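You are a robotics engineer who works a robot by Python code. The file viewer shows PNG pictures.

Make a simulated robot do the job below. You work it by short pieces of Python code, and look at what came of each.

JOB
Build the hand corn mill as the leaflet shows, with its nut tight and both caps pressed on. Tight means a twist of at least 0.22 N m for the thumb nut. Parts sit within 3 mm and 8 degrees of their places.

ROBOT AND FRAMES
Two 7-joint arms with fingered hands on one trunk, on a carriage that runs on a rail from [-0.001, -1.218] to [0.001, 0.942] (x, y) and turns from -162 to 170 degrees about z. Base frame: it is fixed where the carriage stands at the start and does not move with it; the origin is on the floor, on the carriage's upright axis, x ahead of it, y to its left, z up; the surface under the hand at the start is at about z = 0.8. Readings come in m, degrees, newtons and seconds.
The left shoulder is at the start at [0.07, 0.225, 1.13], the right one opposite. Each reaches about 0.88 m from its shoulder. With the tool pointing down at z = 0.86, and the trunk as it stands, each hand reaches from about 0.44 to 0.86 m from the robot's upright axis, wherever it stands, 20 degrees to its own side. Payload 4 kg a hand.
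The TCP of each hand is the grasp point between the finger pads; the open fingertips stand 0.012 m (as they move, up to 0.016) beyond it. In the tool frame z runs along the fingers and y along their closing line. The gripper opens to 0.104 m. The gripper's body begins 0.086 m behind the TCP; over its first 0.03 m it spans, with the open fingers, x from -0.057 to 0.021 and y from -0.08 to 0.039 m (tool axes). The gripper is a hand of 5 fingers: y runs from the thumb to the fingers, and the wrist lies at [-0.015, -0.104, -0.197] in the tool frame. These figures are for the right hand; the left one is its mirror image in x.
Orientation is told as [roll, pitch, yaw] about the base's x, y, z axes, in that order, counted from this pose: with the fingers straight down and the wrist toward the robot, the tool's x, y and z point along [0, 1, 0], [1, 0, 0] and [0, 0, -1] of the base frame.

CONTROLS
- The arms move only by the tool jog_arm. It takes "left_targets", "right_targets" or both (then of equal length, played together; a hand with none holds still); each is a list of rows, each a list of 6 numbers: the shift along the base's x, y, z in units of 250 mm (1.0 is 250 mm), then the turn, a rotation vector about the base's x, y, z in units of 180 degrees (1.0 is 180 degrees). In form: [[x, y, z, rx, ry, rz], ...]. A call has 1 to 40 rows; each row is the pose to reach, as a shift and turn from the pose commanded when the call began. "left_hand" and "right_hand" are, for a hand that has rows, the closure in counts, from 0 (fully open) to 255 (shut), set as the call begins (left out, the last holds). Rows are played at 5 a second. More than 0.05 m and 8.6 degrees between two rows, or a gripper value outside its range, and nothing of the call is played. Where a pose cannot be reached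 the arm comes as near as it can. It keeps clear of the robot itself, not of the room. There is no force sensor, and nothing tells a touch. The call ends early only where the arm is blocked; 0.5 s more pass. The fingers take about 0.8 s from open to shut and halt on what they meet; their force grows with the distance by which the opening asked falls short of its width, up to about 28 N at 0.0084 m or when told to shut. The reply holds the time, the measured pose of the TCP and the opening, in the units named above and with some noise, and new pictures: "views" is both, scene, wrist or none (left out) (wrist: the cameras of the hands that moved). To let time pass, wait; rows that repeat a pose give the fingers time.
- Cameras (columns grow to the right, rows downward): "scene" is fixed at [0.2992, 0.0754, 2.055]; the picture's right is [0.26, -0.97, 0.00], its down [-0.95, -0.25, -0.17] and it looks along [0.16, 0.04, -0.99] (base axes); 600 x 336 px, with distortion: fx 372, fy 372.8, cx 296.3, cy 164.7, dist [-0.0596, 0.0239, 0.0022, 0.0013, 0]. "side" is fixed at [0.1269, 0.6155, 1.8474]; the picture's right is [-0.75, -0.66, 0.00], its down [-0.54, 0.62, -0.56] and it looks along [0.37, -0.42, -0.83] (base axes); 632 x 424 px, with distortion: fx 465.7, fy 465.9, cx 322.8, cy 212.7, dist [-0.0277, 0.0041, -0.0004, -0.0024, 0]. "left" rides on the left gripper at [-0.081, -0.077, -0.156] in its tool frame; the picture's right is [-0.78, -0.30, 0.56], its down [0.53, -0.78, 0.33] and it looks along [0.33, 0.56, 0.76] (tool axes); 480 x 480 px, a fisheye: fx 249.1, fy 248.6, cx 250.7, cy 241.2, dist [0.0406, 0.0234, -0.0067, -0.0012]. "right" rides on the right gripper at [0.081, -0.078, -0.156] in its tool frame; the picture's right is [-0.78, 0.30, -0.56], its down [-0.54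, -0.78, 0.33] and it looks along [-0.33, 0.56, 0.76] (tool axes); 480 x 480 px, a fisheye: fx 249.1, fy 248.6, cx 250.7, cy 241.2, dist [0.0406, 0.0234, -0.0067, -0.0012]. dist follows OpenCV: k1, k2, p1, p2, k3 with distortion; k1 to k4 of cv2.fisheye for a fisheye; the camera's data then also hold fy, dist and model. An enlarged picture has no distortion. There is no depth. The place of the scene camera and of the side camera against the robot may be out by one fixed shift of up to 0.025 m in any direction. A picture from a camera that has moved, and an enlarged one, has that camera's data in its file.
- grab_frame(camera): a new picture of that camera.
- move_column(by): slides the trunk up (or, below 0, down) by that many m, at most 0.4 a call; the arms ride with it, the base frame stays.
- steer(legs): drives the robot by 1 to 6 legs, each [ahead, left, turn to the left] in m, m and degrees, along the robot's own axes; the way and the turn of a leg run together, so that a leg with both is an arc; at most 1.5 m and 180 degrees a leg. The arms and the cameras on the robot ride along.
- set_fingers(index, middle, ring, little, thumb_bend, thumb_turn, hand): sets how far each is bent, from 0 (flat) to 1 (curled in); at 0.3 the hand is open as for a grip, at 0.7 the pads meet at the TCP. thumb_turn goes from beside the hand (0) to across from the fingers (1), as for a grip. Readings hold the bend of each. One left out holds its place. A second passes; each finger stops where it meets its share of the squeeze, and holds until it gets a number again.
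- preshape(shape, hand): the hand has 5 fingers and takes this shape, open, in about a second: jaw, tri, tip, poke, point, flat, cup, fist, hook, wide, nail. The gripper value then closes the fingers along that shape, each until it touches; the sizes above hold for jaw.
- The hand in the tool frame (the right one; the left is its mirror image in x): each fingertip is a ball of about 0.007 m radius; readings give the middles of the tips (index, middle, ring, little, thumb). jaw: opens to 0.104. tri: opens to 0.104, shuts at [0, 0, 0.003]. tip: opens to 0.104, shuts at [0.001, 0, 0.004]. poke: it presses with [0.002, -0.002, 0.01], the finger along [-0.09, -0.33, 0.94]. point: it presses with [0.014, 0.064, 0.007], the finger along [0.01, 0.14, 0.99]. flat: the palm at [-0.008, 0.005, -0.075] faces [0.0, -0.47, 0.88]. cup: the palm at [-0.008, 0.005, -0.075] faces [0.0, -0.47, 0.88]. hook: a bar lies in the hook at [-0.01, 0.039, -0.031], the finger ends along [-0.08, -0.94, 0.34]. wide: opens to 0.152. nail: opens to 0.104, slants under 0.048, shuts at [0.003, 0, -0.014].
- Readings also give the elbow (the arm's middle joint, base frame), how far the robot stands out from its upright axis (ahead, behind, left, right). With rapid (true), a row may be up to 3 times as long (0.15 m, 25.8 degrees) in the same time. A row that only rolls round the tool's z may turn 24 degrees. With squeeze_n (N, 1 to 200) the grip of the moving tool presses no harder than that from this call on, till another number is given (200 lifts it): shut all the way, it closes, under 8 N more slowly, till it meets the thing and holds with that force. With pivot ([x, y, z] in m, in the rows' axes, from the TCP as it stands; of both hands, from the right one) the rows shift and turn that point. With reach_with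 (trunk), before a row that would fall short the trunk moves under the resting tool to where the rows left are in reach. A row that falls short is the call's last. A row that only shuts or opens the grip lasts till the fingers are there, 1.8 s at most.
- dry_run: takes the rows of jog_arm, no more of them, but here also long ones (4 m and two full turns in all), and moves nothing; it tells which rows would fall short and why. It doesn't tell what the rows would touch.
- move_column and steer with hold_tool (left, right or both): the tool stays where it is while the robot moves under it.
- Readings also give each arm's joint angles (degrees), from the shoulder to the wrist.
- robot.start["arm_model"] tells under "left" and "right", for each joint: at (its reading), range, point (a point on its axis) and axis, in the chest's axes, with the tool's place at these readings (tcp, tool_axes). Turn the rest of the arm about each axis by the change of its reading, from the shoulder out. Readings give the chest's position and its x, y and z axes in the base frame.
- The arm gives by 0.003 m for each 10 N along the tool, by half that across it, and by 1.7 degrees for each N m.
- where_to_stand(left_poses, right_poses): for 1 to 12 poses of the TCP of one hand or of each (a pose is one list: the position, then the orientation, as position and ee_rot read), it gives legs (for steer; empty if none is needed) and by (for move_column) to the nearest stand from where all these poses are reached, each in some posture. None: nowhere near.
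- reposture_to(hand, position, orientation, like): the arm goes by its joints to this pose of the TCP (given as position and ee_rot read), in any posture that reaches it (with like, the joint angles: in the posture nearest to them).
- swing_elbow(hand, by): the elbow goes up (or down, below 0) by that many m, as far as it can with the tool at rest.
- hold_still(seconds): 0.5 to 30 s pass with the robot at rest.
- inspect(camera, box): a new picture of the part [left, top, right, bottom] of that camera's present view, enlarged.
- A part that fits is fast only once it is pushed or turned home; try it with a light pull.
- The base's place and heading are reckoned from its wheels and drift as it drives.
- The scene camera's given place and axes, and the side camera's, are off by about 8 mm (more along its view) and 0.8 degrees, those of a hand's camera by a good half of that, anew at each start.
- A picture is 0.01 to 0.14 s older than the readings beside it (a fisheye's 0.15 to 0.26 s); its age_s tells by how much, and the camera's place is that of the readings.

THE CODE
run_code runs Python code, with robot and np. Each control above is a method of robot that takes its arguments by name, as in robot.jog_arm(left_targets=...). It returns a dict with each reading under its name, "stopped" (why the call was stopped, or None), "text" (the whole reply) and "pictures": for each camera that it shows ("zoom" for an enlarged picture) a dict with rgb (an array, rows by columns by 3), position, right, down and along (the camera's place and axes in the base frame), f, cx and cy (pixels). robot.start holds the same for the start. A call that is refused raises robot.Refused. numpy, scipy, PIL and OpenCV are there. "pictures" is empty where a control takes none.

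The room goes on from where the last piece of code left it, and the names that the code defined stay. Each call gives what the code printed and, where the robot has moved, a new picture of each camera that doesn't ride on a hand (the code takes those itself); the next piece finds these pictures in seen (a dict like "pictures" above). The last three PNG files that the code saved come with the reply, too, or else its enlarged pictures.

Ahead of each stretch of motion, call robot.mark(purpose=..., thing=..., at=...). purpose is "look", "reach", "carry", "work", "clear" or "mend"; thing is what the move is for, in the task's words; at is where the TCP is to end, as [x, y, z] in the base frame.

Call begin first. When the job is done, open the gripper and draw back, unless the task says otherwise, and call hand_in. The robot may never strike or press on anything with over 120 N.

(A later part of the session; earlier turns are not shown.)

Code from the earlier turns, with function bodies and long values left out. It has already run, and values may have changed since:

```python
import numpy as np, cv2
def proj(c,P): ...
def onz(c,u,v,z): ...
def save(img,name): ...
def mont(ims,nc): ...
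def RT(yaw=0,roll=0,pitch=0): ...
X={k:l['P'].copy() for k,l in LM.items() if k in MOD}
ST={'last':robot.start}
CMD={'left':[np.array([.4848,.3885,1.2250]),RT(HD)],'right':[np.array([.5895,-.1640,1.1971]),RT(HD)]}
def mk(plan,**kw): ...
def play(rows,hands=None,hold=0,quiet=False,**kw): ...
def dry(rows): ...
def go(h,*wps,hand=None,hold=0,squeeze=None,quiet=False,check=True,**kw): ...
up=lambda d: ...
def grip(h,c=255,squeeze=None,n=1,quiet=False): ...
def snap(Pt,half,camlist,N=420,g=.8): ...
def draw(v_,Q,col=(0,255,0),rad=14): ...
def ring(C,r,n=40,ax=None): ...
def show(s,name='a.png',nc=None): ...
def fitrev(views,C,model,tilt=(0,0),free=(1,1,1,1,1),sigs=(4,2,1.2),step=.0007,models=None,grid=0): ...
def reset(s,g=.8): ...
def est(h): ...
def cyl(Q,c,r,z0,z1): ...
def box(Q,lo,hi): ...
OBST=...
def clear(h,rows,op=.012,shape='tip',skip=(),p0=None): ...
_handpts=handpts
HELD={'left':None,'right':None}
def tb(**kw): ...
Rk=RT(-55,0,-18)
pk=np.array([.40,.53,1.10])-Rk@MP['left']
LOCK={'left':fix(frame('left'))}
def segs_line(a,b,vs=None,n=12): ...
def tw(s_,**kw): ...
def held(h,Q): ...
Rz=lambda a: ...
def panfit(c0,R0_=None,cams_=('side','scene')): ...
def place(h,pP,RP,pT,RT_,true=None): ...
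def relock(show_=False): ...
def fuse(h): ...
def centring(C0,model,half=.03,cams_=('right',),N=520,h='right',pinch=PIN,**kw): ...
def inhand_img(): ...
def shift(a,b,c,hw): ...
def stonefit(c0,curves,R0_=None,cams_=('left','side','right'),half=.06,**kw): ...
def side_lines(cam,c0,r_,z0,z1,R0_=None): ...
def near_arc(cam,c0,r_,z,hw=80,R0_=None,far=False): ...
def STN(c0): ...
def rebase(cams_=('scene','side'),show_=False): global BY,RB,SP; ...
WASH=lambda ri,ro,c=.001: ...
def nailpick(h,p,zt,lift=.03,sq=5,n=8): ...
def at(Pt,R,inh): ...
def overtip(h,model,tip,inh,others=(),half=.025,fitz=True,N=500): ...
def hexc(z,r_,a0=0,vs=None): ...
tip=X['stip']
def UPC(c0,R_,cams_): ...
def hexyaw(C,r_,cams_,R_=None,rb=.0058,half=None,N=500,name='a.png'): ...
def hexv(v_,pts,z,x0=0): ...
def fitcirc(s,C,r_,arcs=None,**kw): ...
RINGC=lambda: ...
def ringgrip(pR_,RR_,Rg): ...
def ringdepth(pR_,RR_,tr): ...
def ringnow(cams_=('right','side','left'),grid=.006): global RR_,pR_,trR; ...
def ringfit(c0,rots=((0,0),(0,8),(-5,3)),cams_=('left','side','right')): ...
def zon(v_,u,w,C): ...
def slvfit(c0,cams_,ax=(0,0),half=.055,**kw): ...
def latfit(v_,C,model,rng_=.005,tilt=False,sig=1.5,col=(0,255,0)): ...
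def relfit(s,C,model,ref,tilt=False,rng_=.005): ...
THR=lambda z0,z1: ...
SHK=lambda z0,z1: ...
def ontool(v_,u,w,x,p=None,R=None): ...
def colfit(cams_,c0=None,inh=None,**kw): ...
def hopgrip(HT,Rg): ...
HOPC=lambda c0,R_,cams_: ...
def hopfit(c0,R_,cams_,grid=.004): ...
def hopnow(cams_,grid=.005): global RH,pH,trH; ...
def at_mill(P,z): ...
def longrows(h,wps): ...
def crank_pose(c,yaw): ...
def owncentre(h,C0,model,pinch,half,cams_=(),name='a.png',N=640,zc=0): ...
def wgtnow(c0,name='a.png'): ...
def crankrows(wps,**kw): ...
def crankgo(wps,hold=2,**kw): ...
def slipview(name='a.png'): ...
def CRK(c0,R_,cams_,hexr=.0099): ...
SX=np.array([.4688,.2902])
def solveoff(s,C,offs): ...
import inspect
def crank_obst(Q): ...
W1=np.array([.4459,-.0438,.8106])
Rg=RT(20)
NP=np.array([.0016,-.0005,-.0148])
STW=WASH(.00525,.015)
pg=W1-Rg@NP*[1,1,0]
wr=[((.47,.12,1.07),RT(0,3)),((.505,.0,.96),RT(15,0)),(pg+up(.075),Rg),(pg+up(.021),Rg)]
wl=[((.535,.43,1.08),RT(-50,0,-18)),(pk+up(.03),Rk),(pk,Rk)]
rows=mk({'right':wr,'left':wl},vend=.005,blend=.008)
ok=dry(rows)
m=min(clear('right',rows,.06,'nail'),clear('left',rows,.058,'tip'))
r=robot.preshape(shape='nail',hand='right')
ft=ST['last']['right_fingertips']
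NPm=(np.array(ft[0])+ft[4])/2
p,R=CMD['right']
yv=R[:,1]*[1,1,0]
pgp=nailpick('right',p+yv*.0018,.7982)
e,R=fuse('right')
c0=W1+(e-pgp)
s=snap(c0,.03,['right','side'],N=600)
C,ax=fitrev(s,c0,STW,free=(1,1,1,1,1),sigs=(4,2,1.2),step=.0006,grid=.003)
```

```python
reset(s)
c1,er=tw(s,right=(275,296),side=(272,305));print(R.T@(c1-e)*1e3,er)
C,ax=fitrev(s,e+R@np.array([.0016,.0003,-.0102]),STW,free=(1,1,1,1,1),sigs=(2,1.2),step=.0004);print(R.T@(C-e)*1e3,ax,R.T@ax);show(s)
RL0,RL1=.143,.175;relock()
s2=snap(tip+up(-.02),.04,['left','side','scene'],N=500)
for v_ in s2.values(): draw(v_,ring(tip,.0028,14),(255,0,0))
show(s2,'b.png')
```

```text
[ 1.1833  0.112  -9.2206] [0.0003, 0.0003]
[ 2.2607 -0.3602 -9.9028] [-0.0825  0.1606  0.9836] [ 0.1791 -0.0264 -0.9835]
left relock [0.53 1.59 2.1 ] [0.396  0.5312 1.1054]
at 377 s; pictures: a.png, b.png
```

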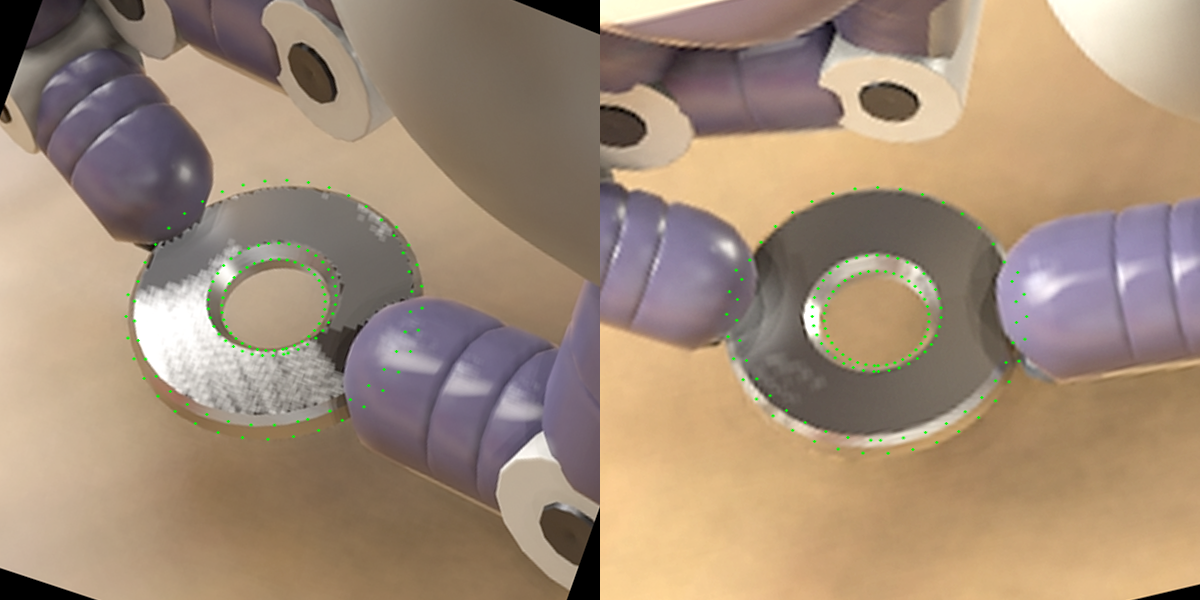

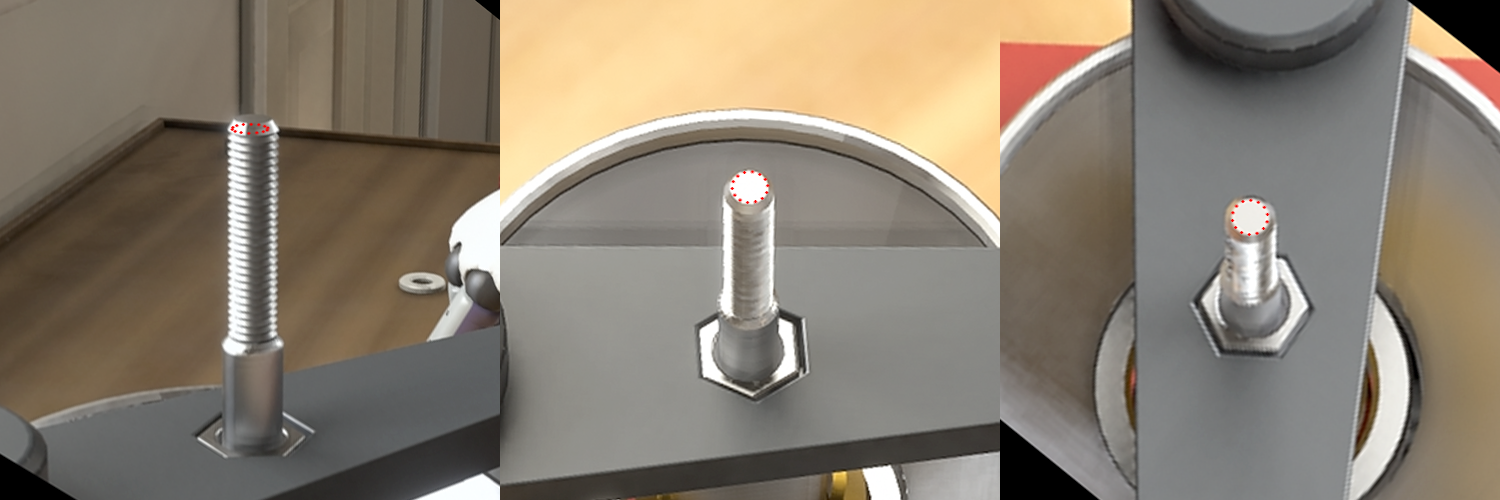

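```python
v_=s2['left'];uv=proj(v_,tip)[0];k=.08/500
LOCK['left']['position']=LOCK['left']['position']-((252.5-uv[0])*v_['right']+(118.5-uv[1])*v_['down'])*k
INH=np.array([.002,-.0002,-.0099]);RW=RT(20,8)
robot.mark(purpose='carry',thing='steel washer',at=at(tip+up(-.05),RW,INH)[0].tolist())
held('right',ring(C,.015,12))
rows=mk({'right':[at([.475,.02,.94],RT(20,2),INH),at([.48,.2,1.085],RT(20,7),INH),at(tip+up(.04),RW,INH),at(tip+up(.010),RW,INH)]},v=.035,acc=.01,vend=.004,blend=.008);m=clear('right',rows,.028,'nail');assert dry(rows)
play(rows,hold=2)
def hover(model,tip,inh,inax,cams_=('right','left','side'),fitc=('right','left','side'),half=.025,N=620,free=(1,1,1,1,1),sigs=(4,2,1.2),rt=.0028,zc=.004):
    e,R=fuse('right');c0=e+R@inh;s=snap(tip+up(zc),half,cams_,N=N)
    C,ax=fitrev({k:s[k] for k in fitc},c0,model,free=free,sigs=sigs,step=.0005,tilt=(R@inax)[:2])
    for v_ in s.values(): draw(v_,ring(tip,rt,14),(255,0,0))
    print('part-tip',np.round((C-tip)*1e3,1),'axis',np.round(ax,3),'in hand',np.round(R.T@(C-e)*1e3,1),np.round(R.T@ax,3),'err',np.round((e-CMD['right'][0])*1e3,1),'open',ST['last']['right_opening']);show(s);return C,ax,s
C,ax,s=hover(STW,tip,INH,np.array([.12,0,-1]))
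```

```text
clear mm: {'spindle': (6, 19.0, [0, -19, -5]), 'table': (25, 0.0, [0, 19, -4]), 'tray': (18, 0.0, [0, 19, -4]), 'trayrim': (36, 0.0, [17, 6, -7])} rows 19
t=381.3 right p [ 467.8  290.3 1039.2] rot [7.9, -0.1, 20.1] err [-0.4  0.2 -1.1] [-0.1 -0.1  0.1] open 0.0232 q [ 90  10 -99  98  50 -77 101] el [ 0.48 -0.09  1.29]
part-tip [-0.4  0.  10.2] axis [0.041 0.019 0.999] in hand [  2.4  -0.4 -10.7] [ 0.141  0.049 -0.989] err [-0.1 -0.2 -0.7] open 0.0232
at 381 s; pictures: scene, side, a.png
```

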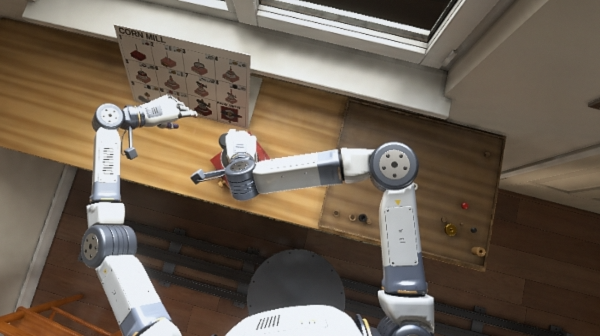

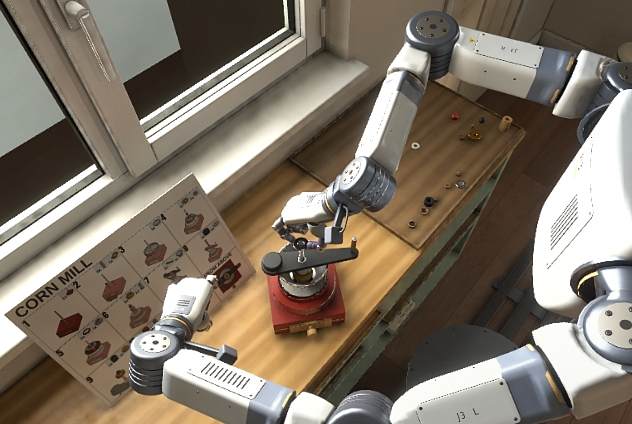

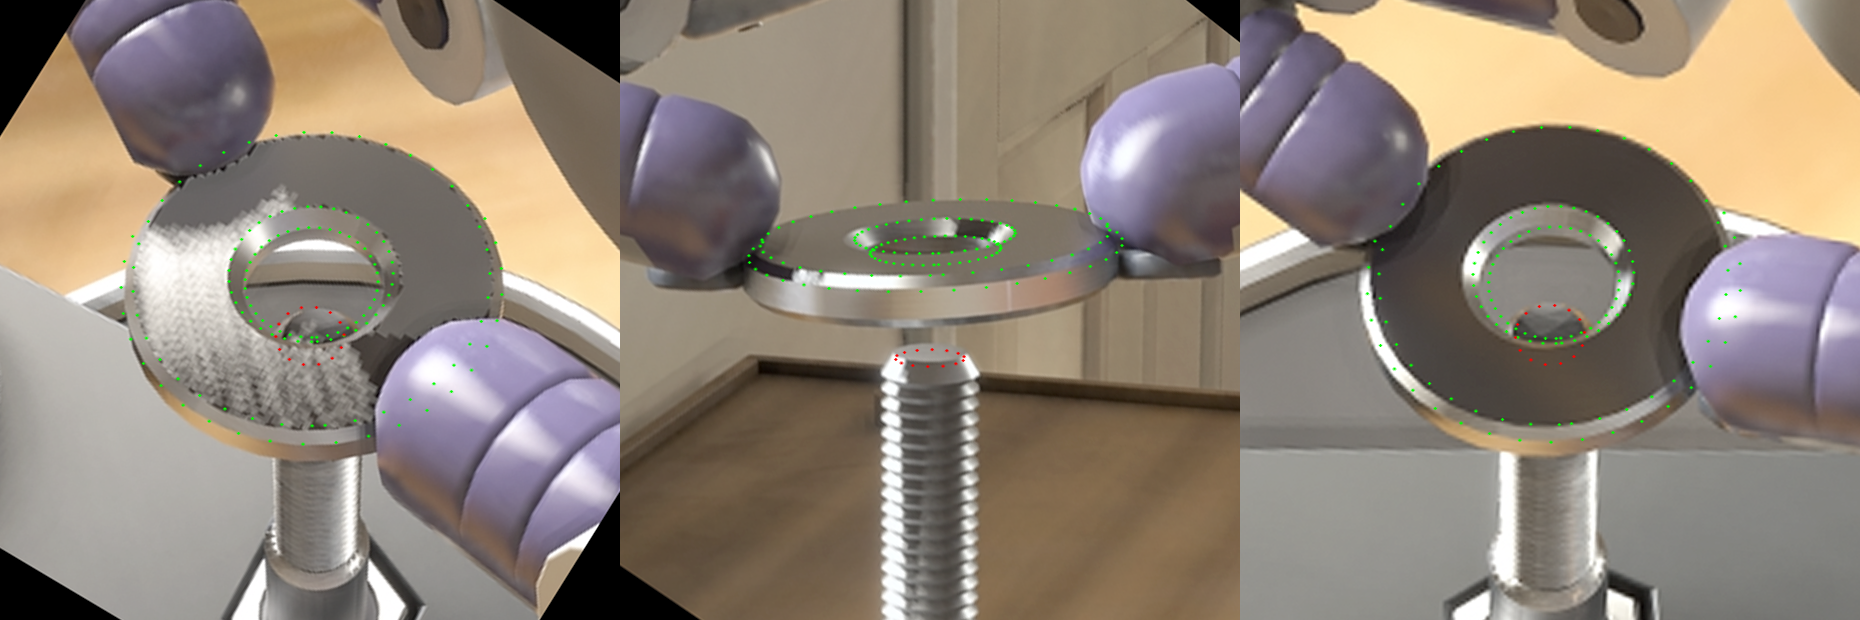

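```python
Cw,axw=C,ax
parts=dict(spacer=X['spacer'],wash2=X['wash2'],white=X['white'],nut=np.array([.431,-.415,.819]),red=np.array([.522,-.452,.823]),black=np.array([.451,-.492,.824]),grip=X['grip']-up(.015))
SN={k:snap(v,.04,('side','scene'),N=480) for k,v in parts.items()}
ks=list(parts)
save(np.vstack([mont([SN[k]['side']['vis'] for k in ks[:4]],4),mont([SN[k]['scene']['vis'] for k in ks[:4]],4)]),'a.png')
save(np.vstack([mont([SN[k]['side']['vis'] for k in ks[4:]],3),mont([SN[k]['scene']['vis'] for k in ks[4:]],3)]),'b.png')
```

```text
at 381 s; pictures: a.png, b.png
```

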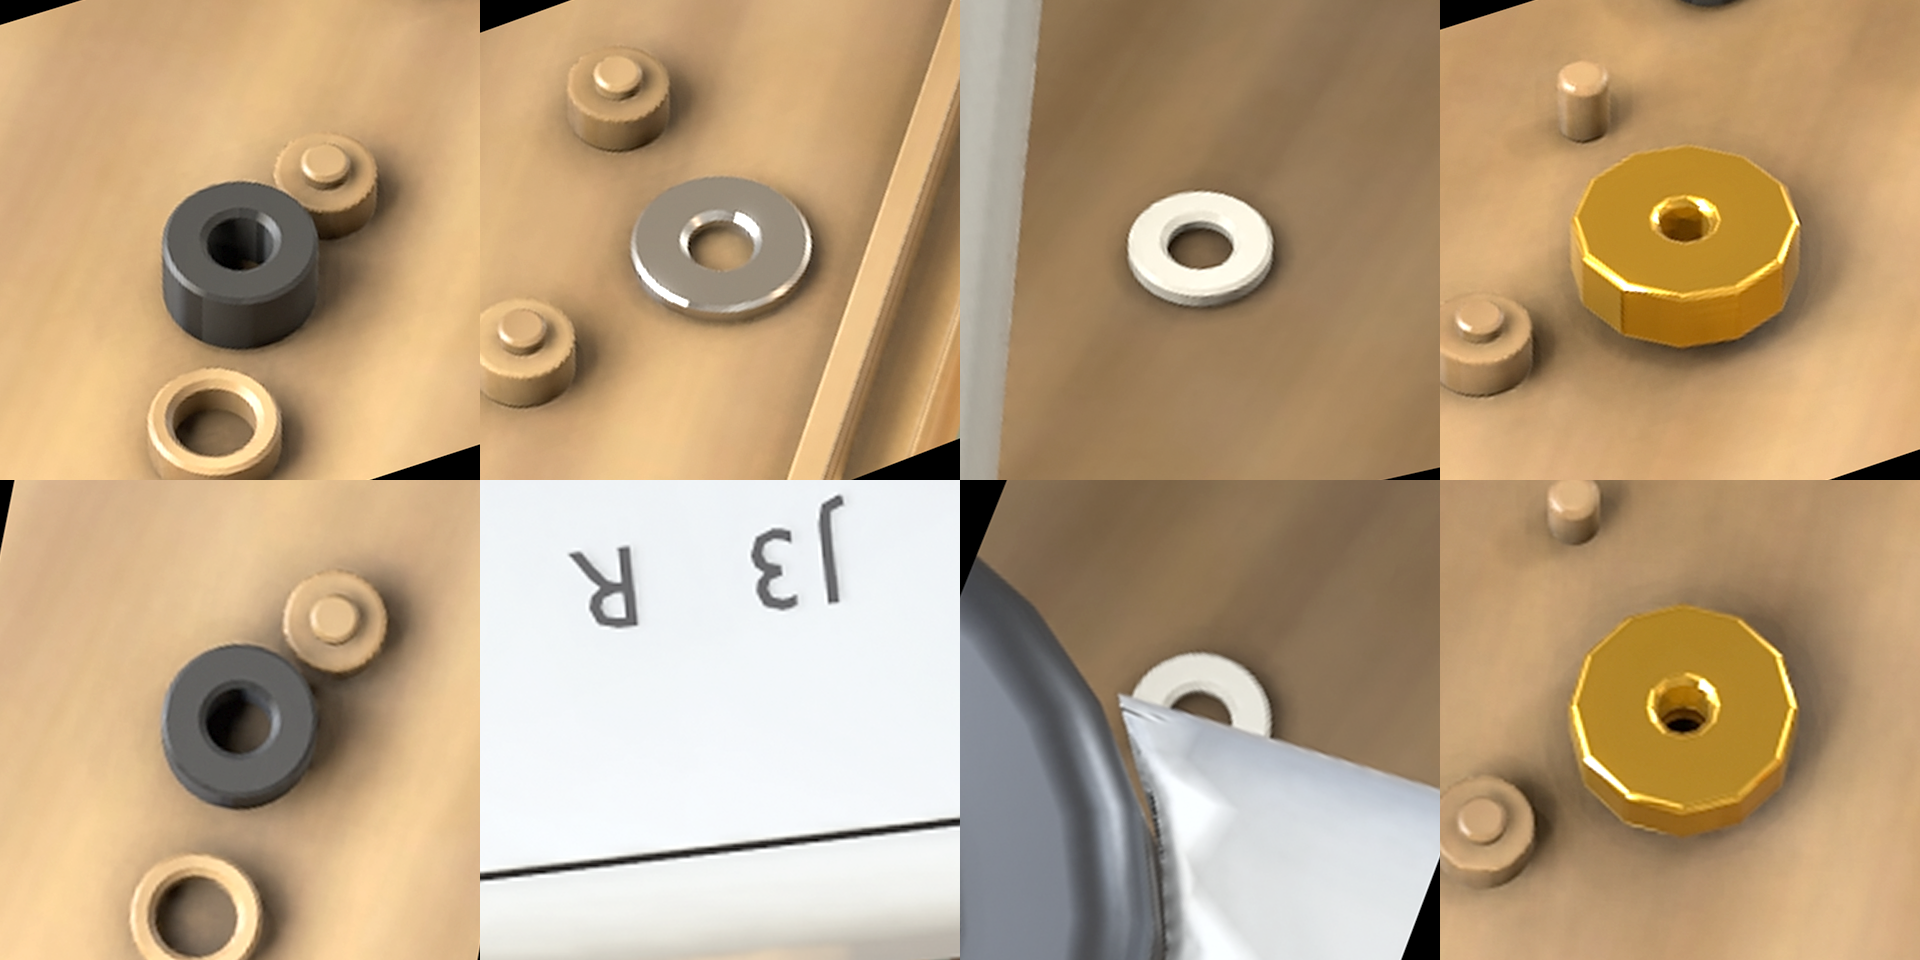

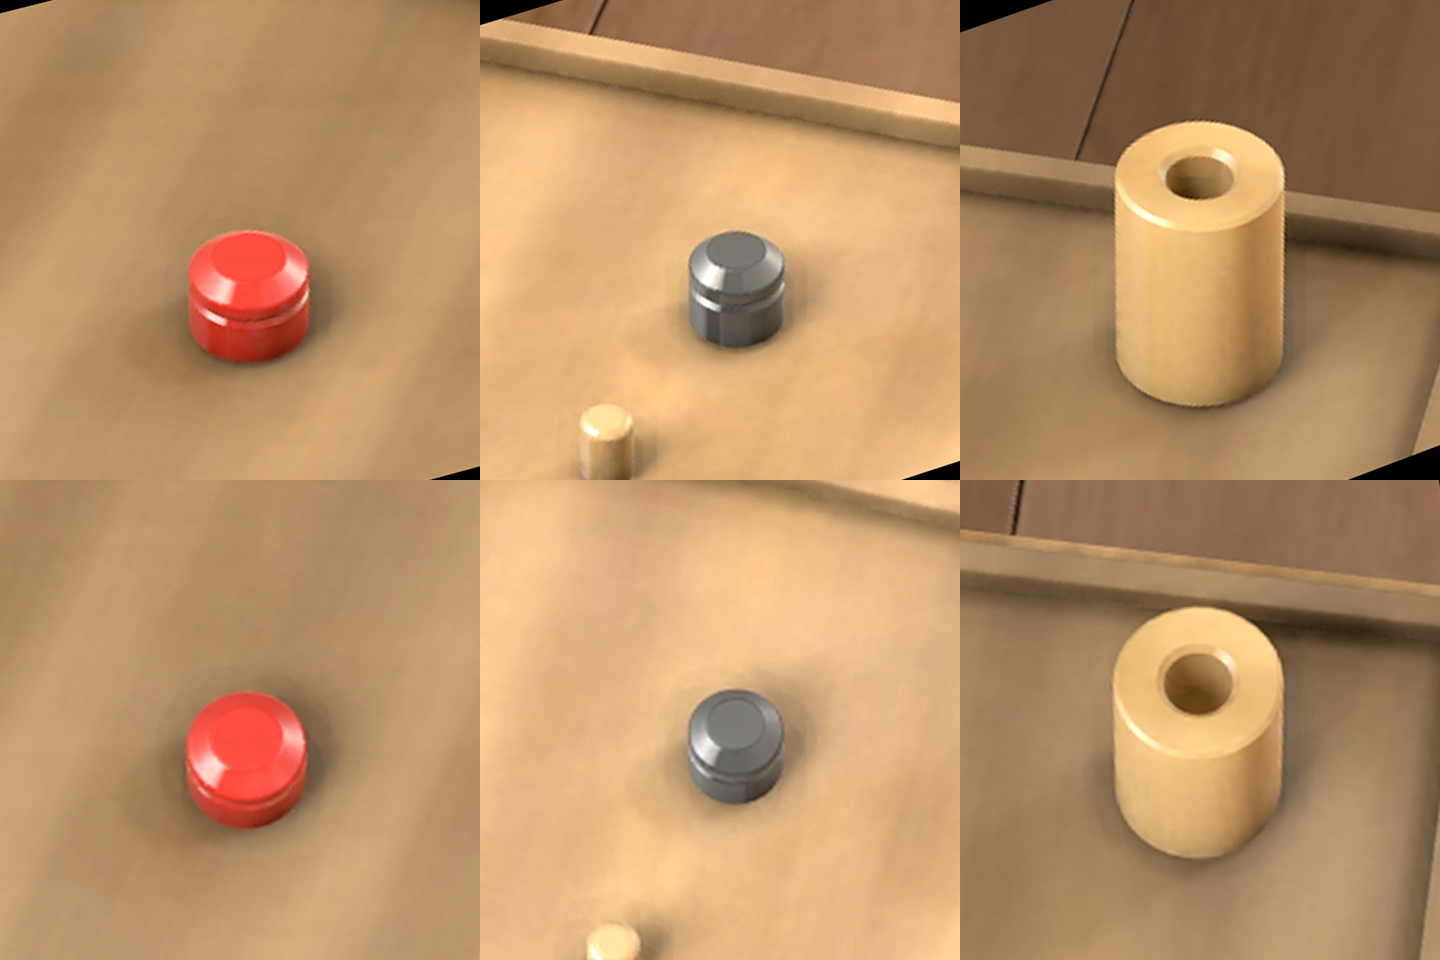

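```python
p,R=CMD['right'];inh=R.T@(Cw-p);R2=RT(20,11)
wps=[at(tip+up(.002),R,inh),at(tip+up(-.006),R,inh),at(np.r_[.4682,.2905,1.018],R2,inh),at(np.r_[.4684,.2904,.9915],R2,inh)]
rows=mk({'right':wps},v=.009,w=4,blend=.002);HELD['right']=None;clear('right',rows,.028,'nail',skip=('spindle',))
play(rows,hold=1)
s=snap(np.r_[SX[:2],1.005],.04,['left','right','side'],N=600);show(s)
```

```text
clear mm: {'sleeve': (1, 7.0, [0, -19, -5]), 'collar': (37, 7.0, [0, -19, -5]), 'hopper': (7, 7.0, [0, -19, -5]), 'crank': (-5, 7.0, [0, -19, -5]), 'weight': (8, 7.0, [4, 32, -23])} rows 7
t=383.2 right p [469.  291.2 980.1] rot [11.1, -0.1, 20.2] err [-0.   0.8 -1.1] [ 0.1 -0.1  0.2] open 0.0232 q [  83   10 -103   96   42  -71  105] el [ 0.47 -0.1   1.25]
at 383 s; pictures: scene, side, a.png
```

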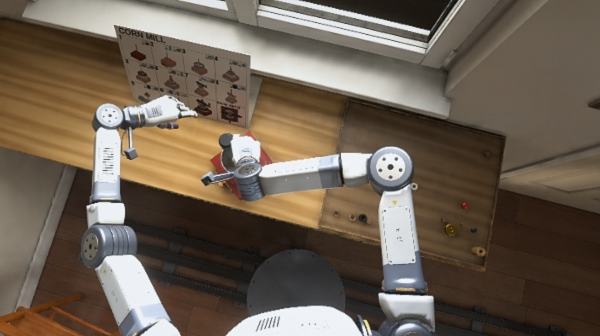

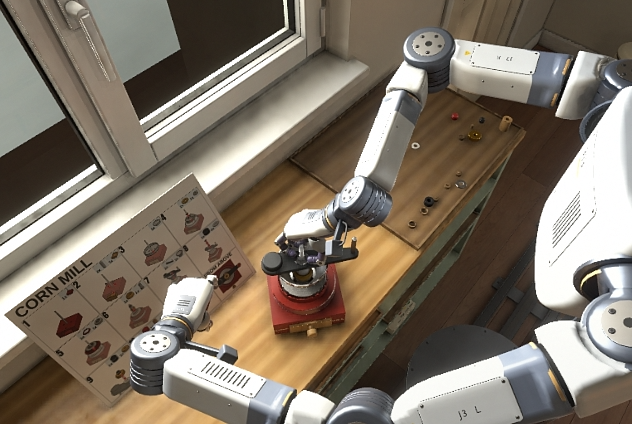

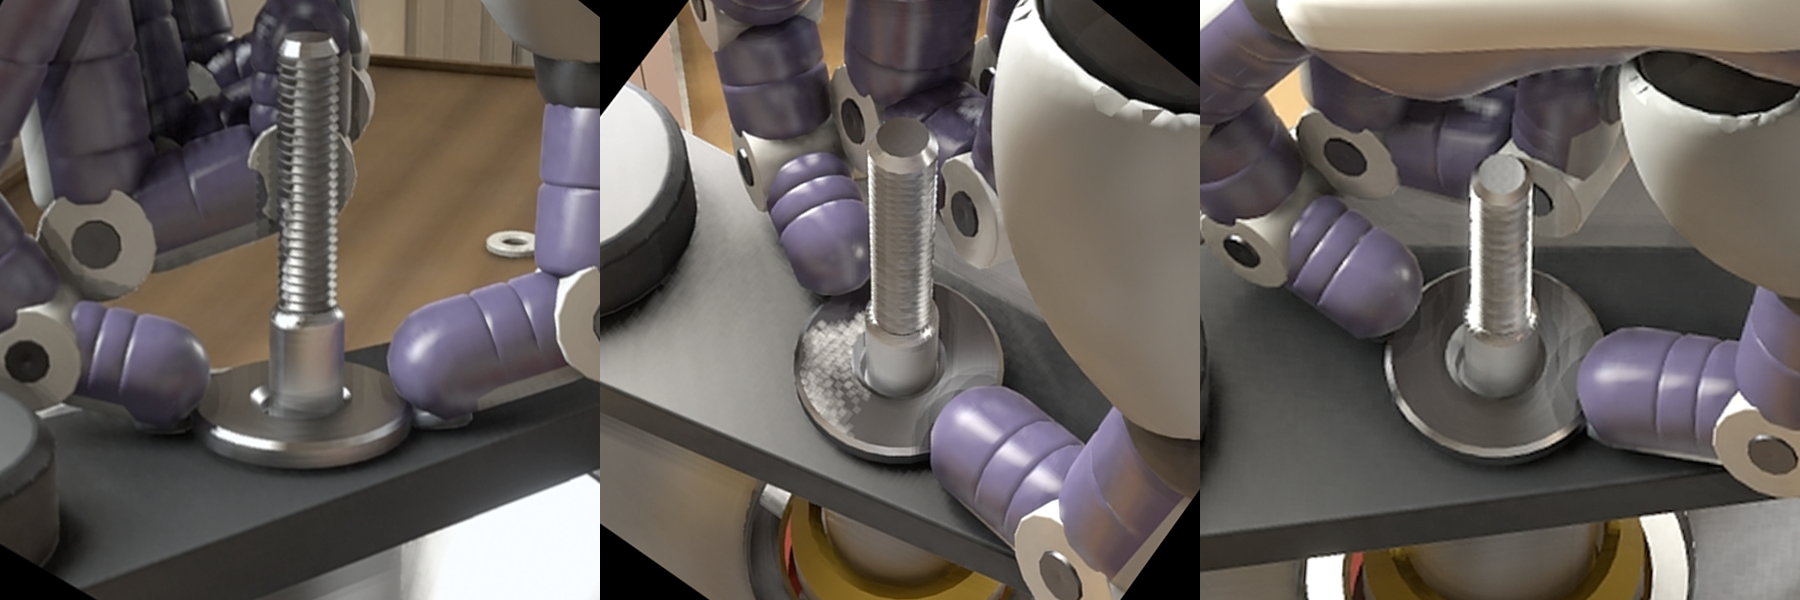

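```python
src=inspect.getsource(_handpts).replace("zt=.004 if shape!='nail' else -.004","zt=.004 if shape!='nail' else (-.004 if op>.05 else -.013)").replace("def handpts","def _handpts").replace(".012+o*.85,-.013+dz)",".012+o*.85+(.004 if zt<-.01 else 0),(-.018 if zt<-.01 else -.013)+dz)").replace("-.013-o*.85,-.014)","-.013-o*.85-(.008 if zt<-.01 else 0),(-.02 if zt<-.01 else -.014))")
exec(src)
SPM=[('c',.0065,0),('c',.0053,-.0012),('c',.0118,0),('c',.013,-.0012,[(180,100)]),('s',.013,-.013,-.002),('c',.013,-.0128,[(180,70)])]
def refit(k,C0,model,free=(1,1,1,0,0),cams_=('side','scene')):
    s_={c:SN[k][c] for c in cams_};reset(s_);C,_=fitrev(s_,np.array(C0),model,free=free,sigs=(3,1.3),step=.0005);print(k,np.round(C,4));X[k]=C;return C
print(tw(SN['spacer'],side=(243,236),scene=(240,240)));refit('spacer',[.3986,-.1269,.821],SPM)
refit('wash2',[.3664,-.24,.8106],STW,(1,1,0,0,0),('side',))
WHM=WASH(.0053,.012);refit('white',[.543,-.2733,.8104],WHM,(1,1,0,0,0),('side',))
print('nut',tw(SN['nut'],side=(245,218),scene=(244,227)))
print('red',tw(SN['red'],side=(248,257),scene=(246,256)));print('black',tw(SN['black'],side=(256,251),scene=(256,243)));print('grip',tw(SN['grip'],side=(240,172),scene=(239,200)))
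print('pegs',tw(SN['spacer'],side=(325,160),scene=(335,139)),tw(SN['spacer'],side=(215,411),scene=(196,437)),tw(SN['nut'],side=(144,77),scene=(135,17)),tw(SN['nut'],side=(39,318),scene=(41,341)))
print([np.round(onz(SN['wash2']['side'],u,v,.819),4) for u,v in((138,72),(42,326))])
save(np.vstack([mont([SN[k]['side']['vis'] for k in ks[:3]],3),mont([SN[k]['scene']['vis'] for k in ks[:3]],3)]),'a.png')
```

```text
(array([ 0.3982, -0.1267,  0.8219]), [0.0002, 0.0002])
spacer [ 0.3986 -0.1267  0.8208]
wash2 [ 0.3663 -0.2401  0.8106]
white [ 0.5429 -0.2734  0.8104]
nut (array([ 0.4303, -0.4156,  0.8236]), [0.0001, 0.0001])
red (array([ 0.5201, -0.4505,  0.8209]), [0.0001, 0.0001])
black (array([ 0.4486, -0.4936,  0.8207]), [0.0, 0.0])
grip (array([ 0.3831, -0.5133,  0.8461]), [0.0001, 0.0001])
pegs (array([ 0.3915, -0.1495,  0.8179]), [0.0, 0.0]) (array([ 0.3913, -0.0941,  0.8175]), [0.0001, 0.0001]) (array([ 0.4582, -0.4505,  0.8176]), [0.0001, 0.0001]) (array([ 0.4586, -0.3903,  0.8164]), [0.0001, 0.0001])
[array([ 0.3908, -0.2645,  0.819 ]), array([ 0.3908, -0.2065,  0.819 ])]
at 383 s; pictures: a.png
```

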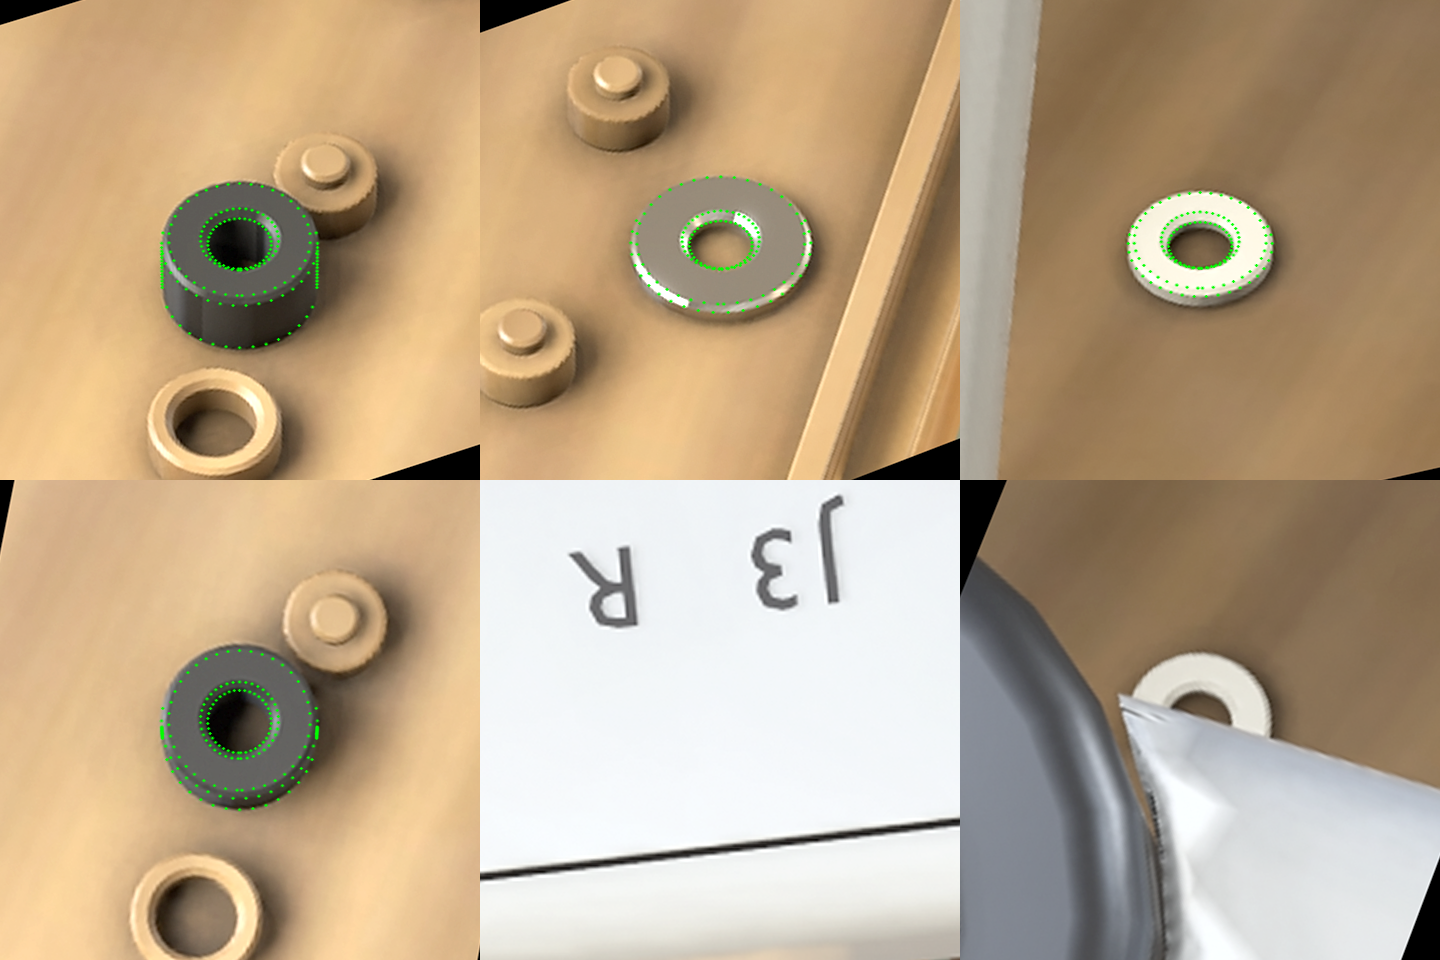

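```python
PEGS=[((.3915,-.1495),.0087),((.3913,-.0941),.011),((.391,-.036),.011),((.3908,-.2645),.0087),((.3908,-.2065),.0087),((.4582,-.4505),.0045),((.4586,-.3903),.0087)]
OBST.pop('peg_sp',None);OBST['pegs']=lambda Q:np.min([cyl(Q,c,r_,.807,.818) for c,r_ in PEGS],0)
print(np.round([onz(SN['wash2']['side'],u,v,.807) for u,v in((310,478),(462,20))],4),np.round([onz(SN['wash2']['side'],u,v,.816) for u,v in((320,470),(465,20))],4))
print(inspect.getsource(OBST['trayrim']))
Rg=RT(15,8);SC_=X['spacer'];NL2=np.array([.0035,-.0008,-.0142])
pg=np.r_[SC_[:2],.8165]-Rg@NL2
p,R=CMD['right'];xs=-R[:,0]*[1,1,0];xs/=np.linalg.norm(xs)
wps=[(p+up(.006),None),(p+xs*.03+up(.03),None),((.505,.2,1.035),RT(20,10)),((.49,.0,.95),RT(18,8)),(pg+up(.07)+[.01,.01,0],Rg),(pg+up(.028),Rg)]
rows=mk({'right':wps},vend=.005,blend=.006);print(dry(rows));clear('right',rows,.04,'nail')
print(robot.dry_run(right_targets=longrows('right',wps+[(pg,Rg)]))['text'])
```

```text
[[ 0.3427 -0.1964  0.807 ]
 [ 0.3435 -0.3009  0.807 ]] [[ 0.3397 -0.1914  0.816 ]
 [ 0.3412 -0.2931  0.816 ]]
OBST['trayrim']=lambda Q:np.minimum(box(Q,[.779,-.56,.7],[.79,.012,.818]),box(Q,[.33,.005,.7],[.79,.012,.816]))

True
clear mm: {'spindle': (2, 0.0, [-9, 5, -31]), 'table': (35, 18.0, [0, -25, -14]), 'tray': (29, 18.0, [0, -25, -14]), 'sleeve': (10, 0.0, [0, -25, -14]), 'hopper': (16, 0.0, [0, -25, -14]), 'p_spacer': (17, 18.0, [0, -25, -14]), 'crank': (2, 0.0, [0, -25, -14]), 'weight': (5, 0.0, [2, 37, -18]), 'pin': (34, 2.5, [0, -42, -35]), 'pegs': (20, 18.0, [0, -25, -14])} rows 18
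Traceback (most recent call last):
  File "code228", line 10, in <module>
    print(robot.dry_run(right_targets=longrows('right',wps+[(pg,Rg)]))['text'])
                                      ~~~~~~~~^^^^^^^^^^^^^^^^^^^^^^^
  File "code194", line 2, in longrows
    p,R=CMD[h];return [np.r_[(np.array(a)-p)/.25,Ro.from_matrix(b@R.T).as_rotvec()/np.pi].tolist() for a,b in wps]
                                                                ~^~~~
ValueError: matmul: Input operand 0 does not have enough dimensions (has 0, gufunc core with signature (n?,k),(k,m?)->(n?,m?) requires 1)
at 383 s; pictures: scene, side
```

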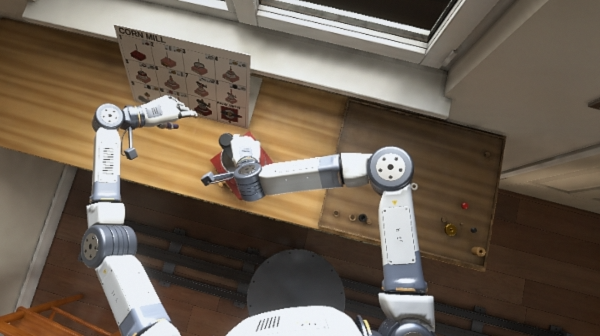

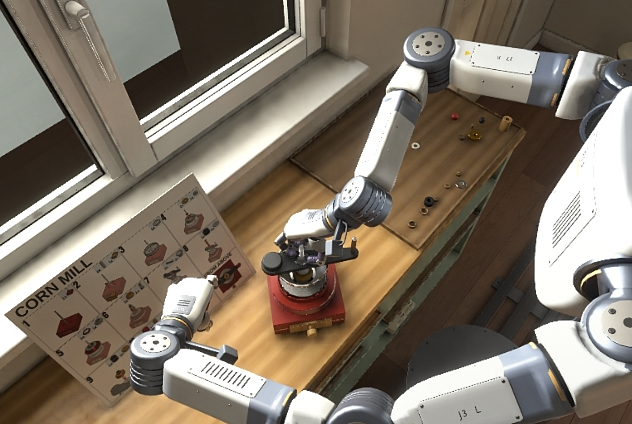

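```python
_tr=OBST['trayrim'];OBST['rimnear']=lambda Q:np.minimum(box(Q,[.33,-.56,.7],[.342,.012,.816]),box(Q,[.33,-.562,.7],[.79,-.55,.816]))
robot.mark(purpose='clear',thing='steel washer',at=(p+xs*.03+up(.03)).tolist())
play({'right':np.zeros((2,6))},{'right':162},quiet=True,squeeze_n=20)
robot.mark(purpose='reach',thing='black spacer',at=pg.tolist())
play(rows,hold=2);ft=ST['last']['right_fingertips'];print(ft)
d=centring(SC_,SPM,half=.04,cams_=('right','side'),h='right',pinch=NL2,N=640)
s2=snap(np.r_[SX[:2],1.0],.035,['left','side','scene'],N=500);show(s2,'b.png')
```

```text
t=388.9 right p [ 401.2 -129.3  828.3] rot [8.1, -0.2, 15.2] err [ 1.4 -1.3 -1.7] [ 0.1 -0.2  0.2] open 0.0382 q [  57   73 -123  130  -15  -55  118] el [ 0.35 -0.45  1.22]
[[0.0022, 0.0263, -0.0142], [-0.0093, -0.004, -0.0469], [-0.0247, -0.0069, -0.0553], [-0.0356, -0.0087, -0.0615], [0.0024, -0.0269, -0.0153]]
part-model [0.6 0.8 0. ] | part from pinch: left 1.6 ahead -0.2 top above pinch -21.5 | err [ 1.2 -0.7 -2.2]
at 389 s; pictures: scene, side, a.png, b.png
```

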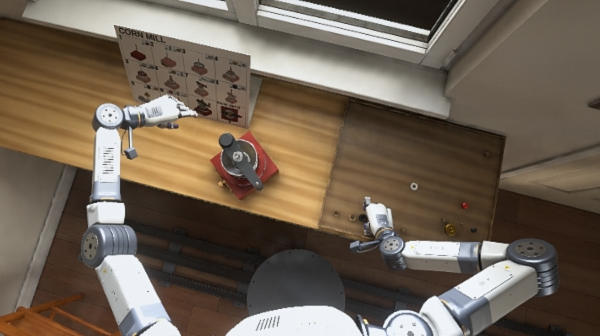

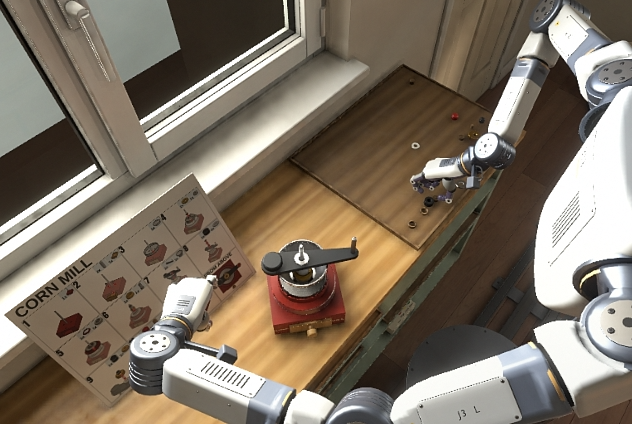

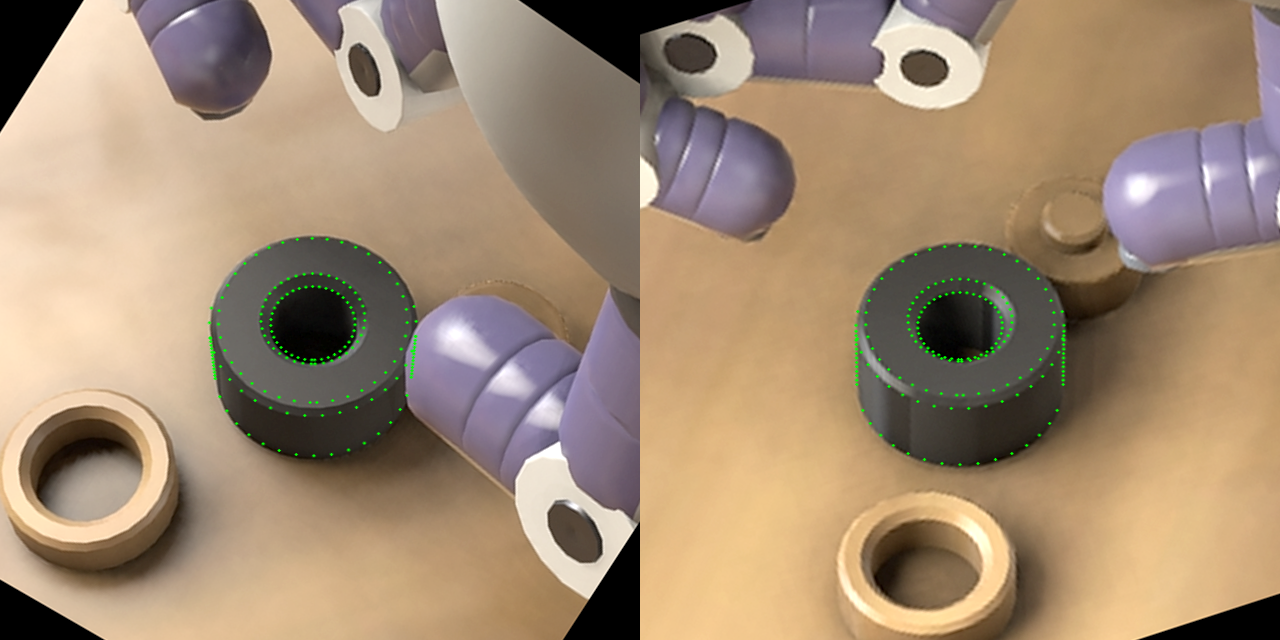

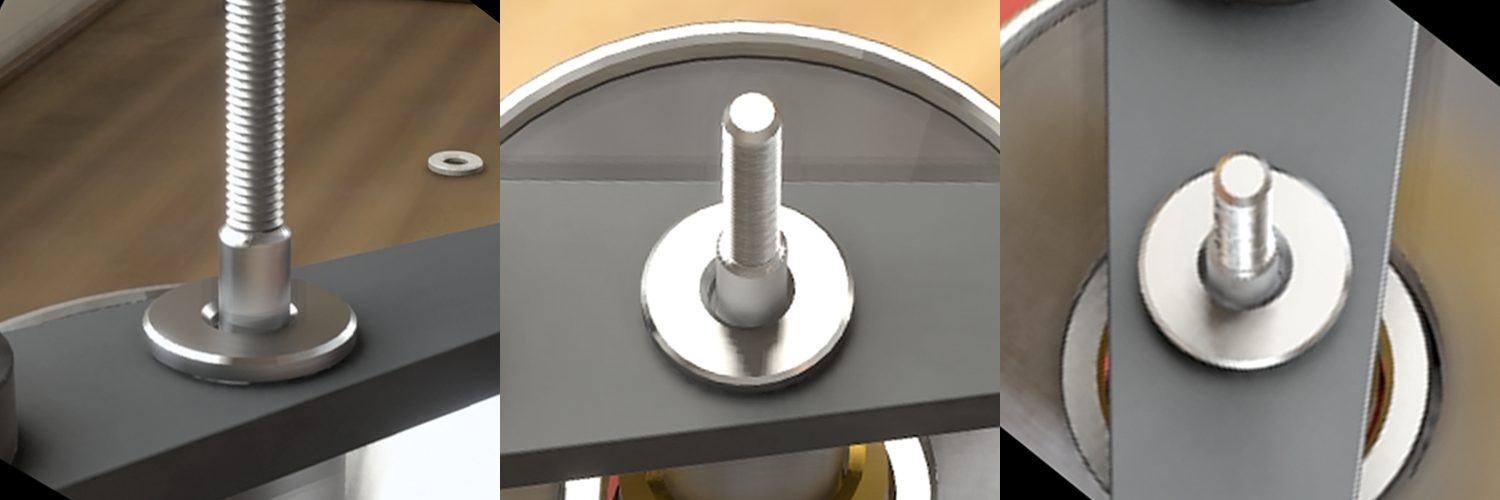

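```python
del OBST['p_spacer']
p,R=CMD['right'];yv=R[:,1]*[1,1,0];yv/=np.linalg.norm(yv);xv=np.cross(up(1.),yv)
go('right',(p+xv*.0011+up(-.008),None),(p+xv*.0011+up(-.0272),None),v=.009,blend=.002,check=False)
r=grip('right',255,6,n=6);pgp=est('right')[0]
go('right',(CMD['right'][0]+up(.035),None),v=.01,check=False,hold=1)
e,R=fuse('right');c0=SC_+(e-pgp)
s=snap(c0,.03,['right','side'],N=600)
C,ax=fitrev(s,c0,SPM,free=(1,1,1,1,1),sigs=(4,2,1.2),step=.0005);print(R.T@(C-e)*1e3,ax,R.T@ax);show(s)
```

```text
t=390.2 right p [ 399.3 -126.1  801.2] rot [8.1, -0.3, 15.3] err [-0.2  0.8 -1.6] [ 0.2 -0.3  0.3] open 0.0382 q [  53   69 -122  125  -18  -55  122] el [ 0.36 -0.43  1.2 ]
t=392.6 right p [ 399.1 -126.2  800.6] rot [8.1, -0.1, 15.1] err [-0.4  0.7 -2.2] [ 0.1 -0.1  0.1] open 0.0197 q [  54   69 -122  125  -18  -55  122] el [ 0.37 -0.43  1.2 ]
  tips [0.0029, 0.0135, -0.0134] [0.0022, -0.0215, -0.0144] [0.73, 0.98, 1.0, 1.0, 0.5, 1.0]
t=393.8 right p [ 399.7 -127.2  836.9] rot [8.0, -0.2, 15.1] err [ 0.2 -0.3 -0.9] [ 0.1 -0.2  0.1] open 0.0207 q [  56   74 -121  131  -14  -56  116] el [ 0.35 -0.45  1.22]
[  4.0494  -4.2303 -21.0061] [-0.0023  0.0418  0.9991] [ 0.1802  0.0148 -0.9835]
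at 394 s; pictures: scene, side, a.png
```

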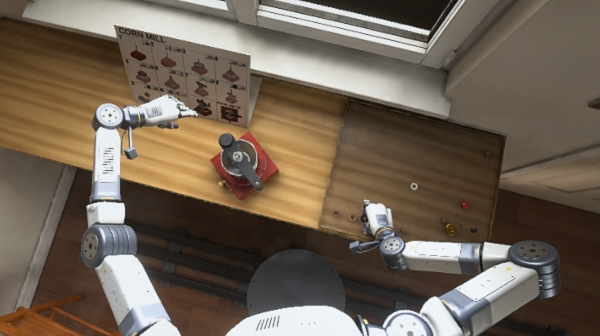

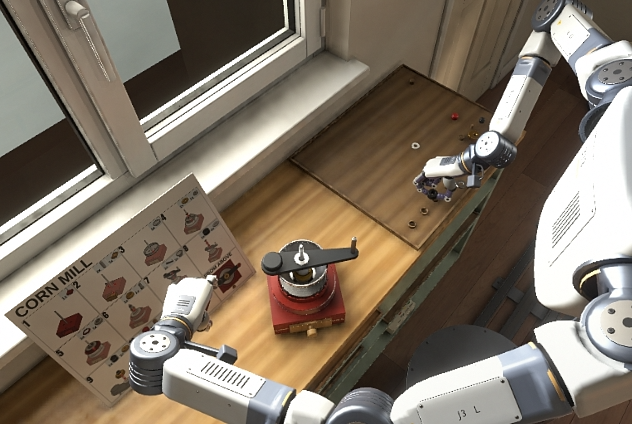

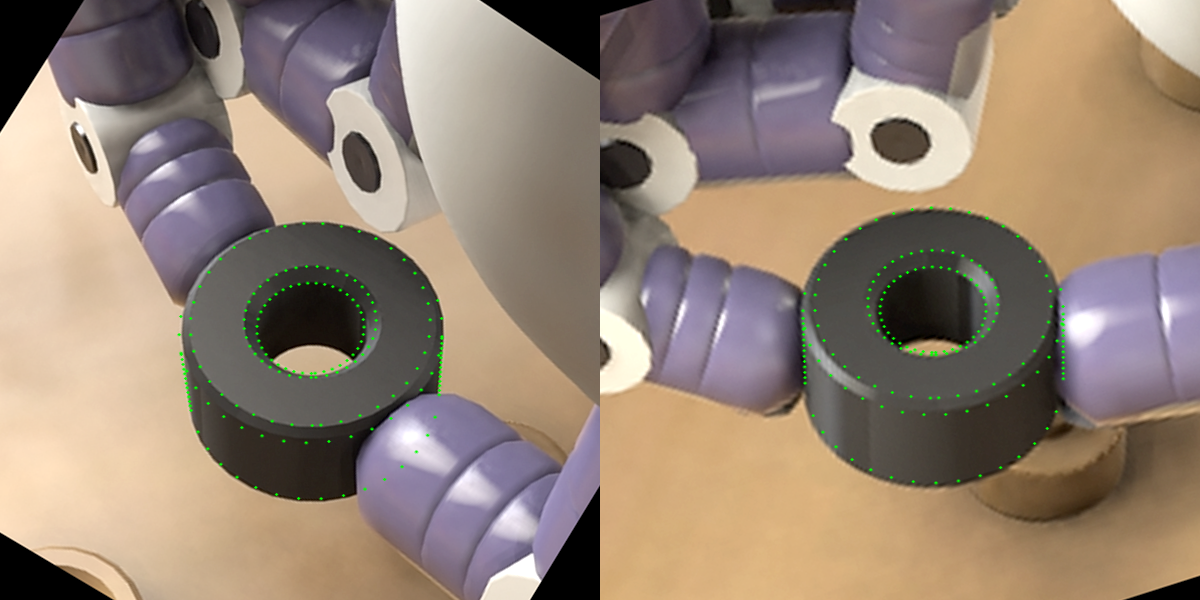

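```python
INH=R.T@(C-e);INA=R.T@ax;RW=RT(20,10)
robot.mark(purpose='carry',thing='black spacer',at=at(np.r_[SX[:2],1.003],RW,INH)[0].tolist())
held('right',np.vstack([ring(C-up(.014),.013,12)]))
rows=mk({'right':[at([.47,-.04,.95],RT(18,9),INH),at([.485,.19,1.095],RT(20,10),INH),at(tip+up(.05),RW,INH),at(tip+up(.021),RW,INH)]},v=.035,acc=.01,vend=.004,blend=.008);m=clear('right',rows,.024,'nail');assert dry(rows)
play(rows,hold=2)
C,ax,s=hover(SPM,tip,INH,INA,zc=.01)
```

```text
clear mm: {'spindle': (7, 21.0, [0, -17, -14]), 'tray': (36, 0.0, [-2, 9, -6]), 'pegs': (25, 0.0, [-11, -7, -7]), 'rimnear': (37, 0.0, [0, -35, -20])} rows 21
t=398.9 right p [ 471.3  290.3 1037.2] rot [9.9, -0.1, 20.1] err [-0.6 -1.5 -2.8] [-0.1 -0.1  0.1] open 0.0206 q [ 88  11 -98  98  48 -76 101] el [ 0.48 -0.1   1.27]
part-tip [-1.4 -1.3 18.8] axis [0.002 0.002 1.   ] in hand [  4.1  -4.5 -21.4] [ 0.176  0.004 -0.984] err [-1.1 -1.1 -2.6] open 0.0206
at 399 s; pictures: scene, side, a.png
```

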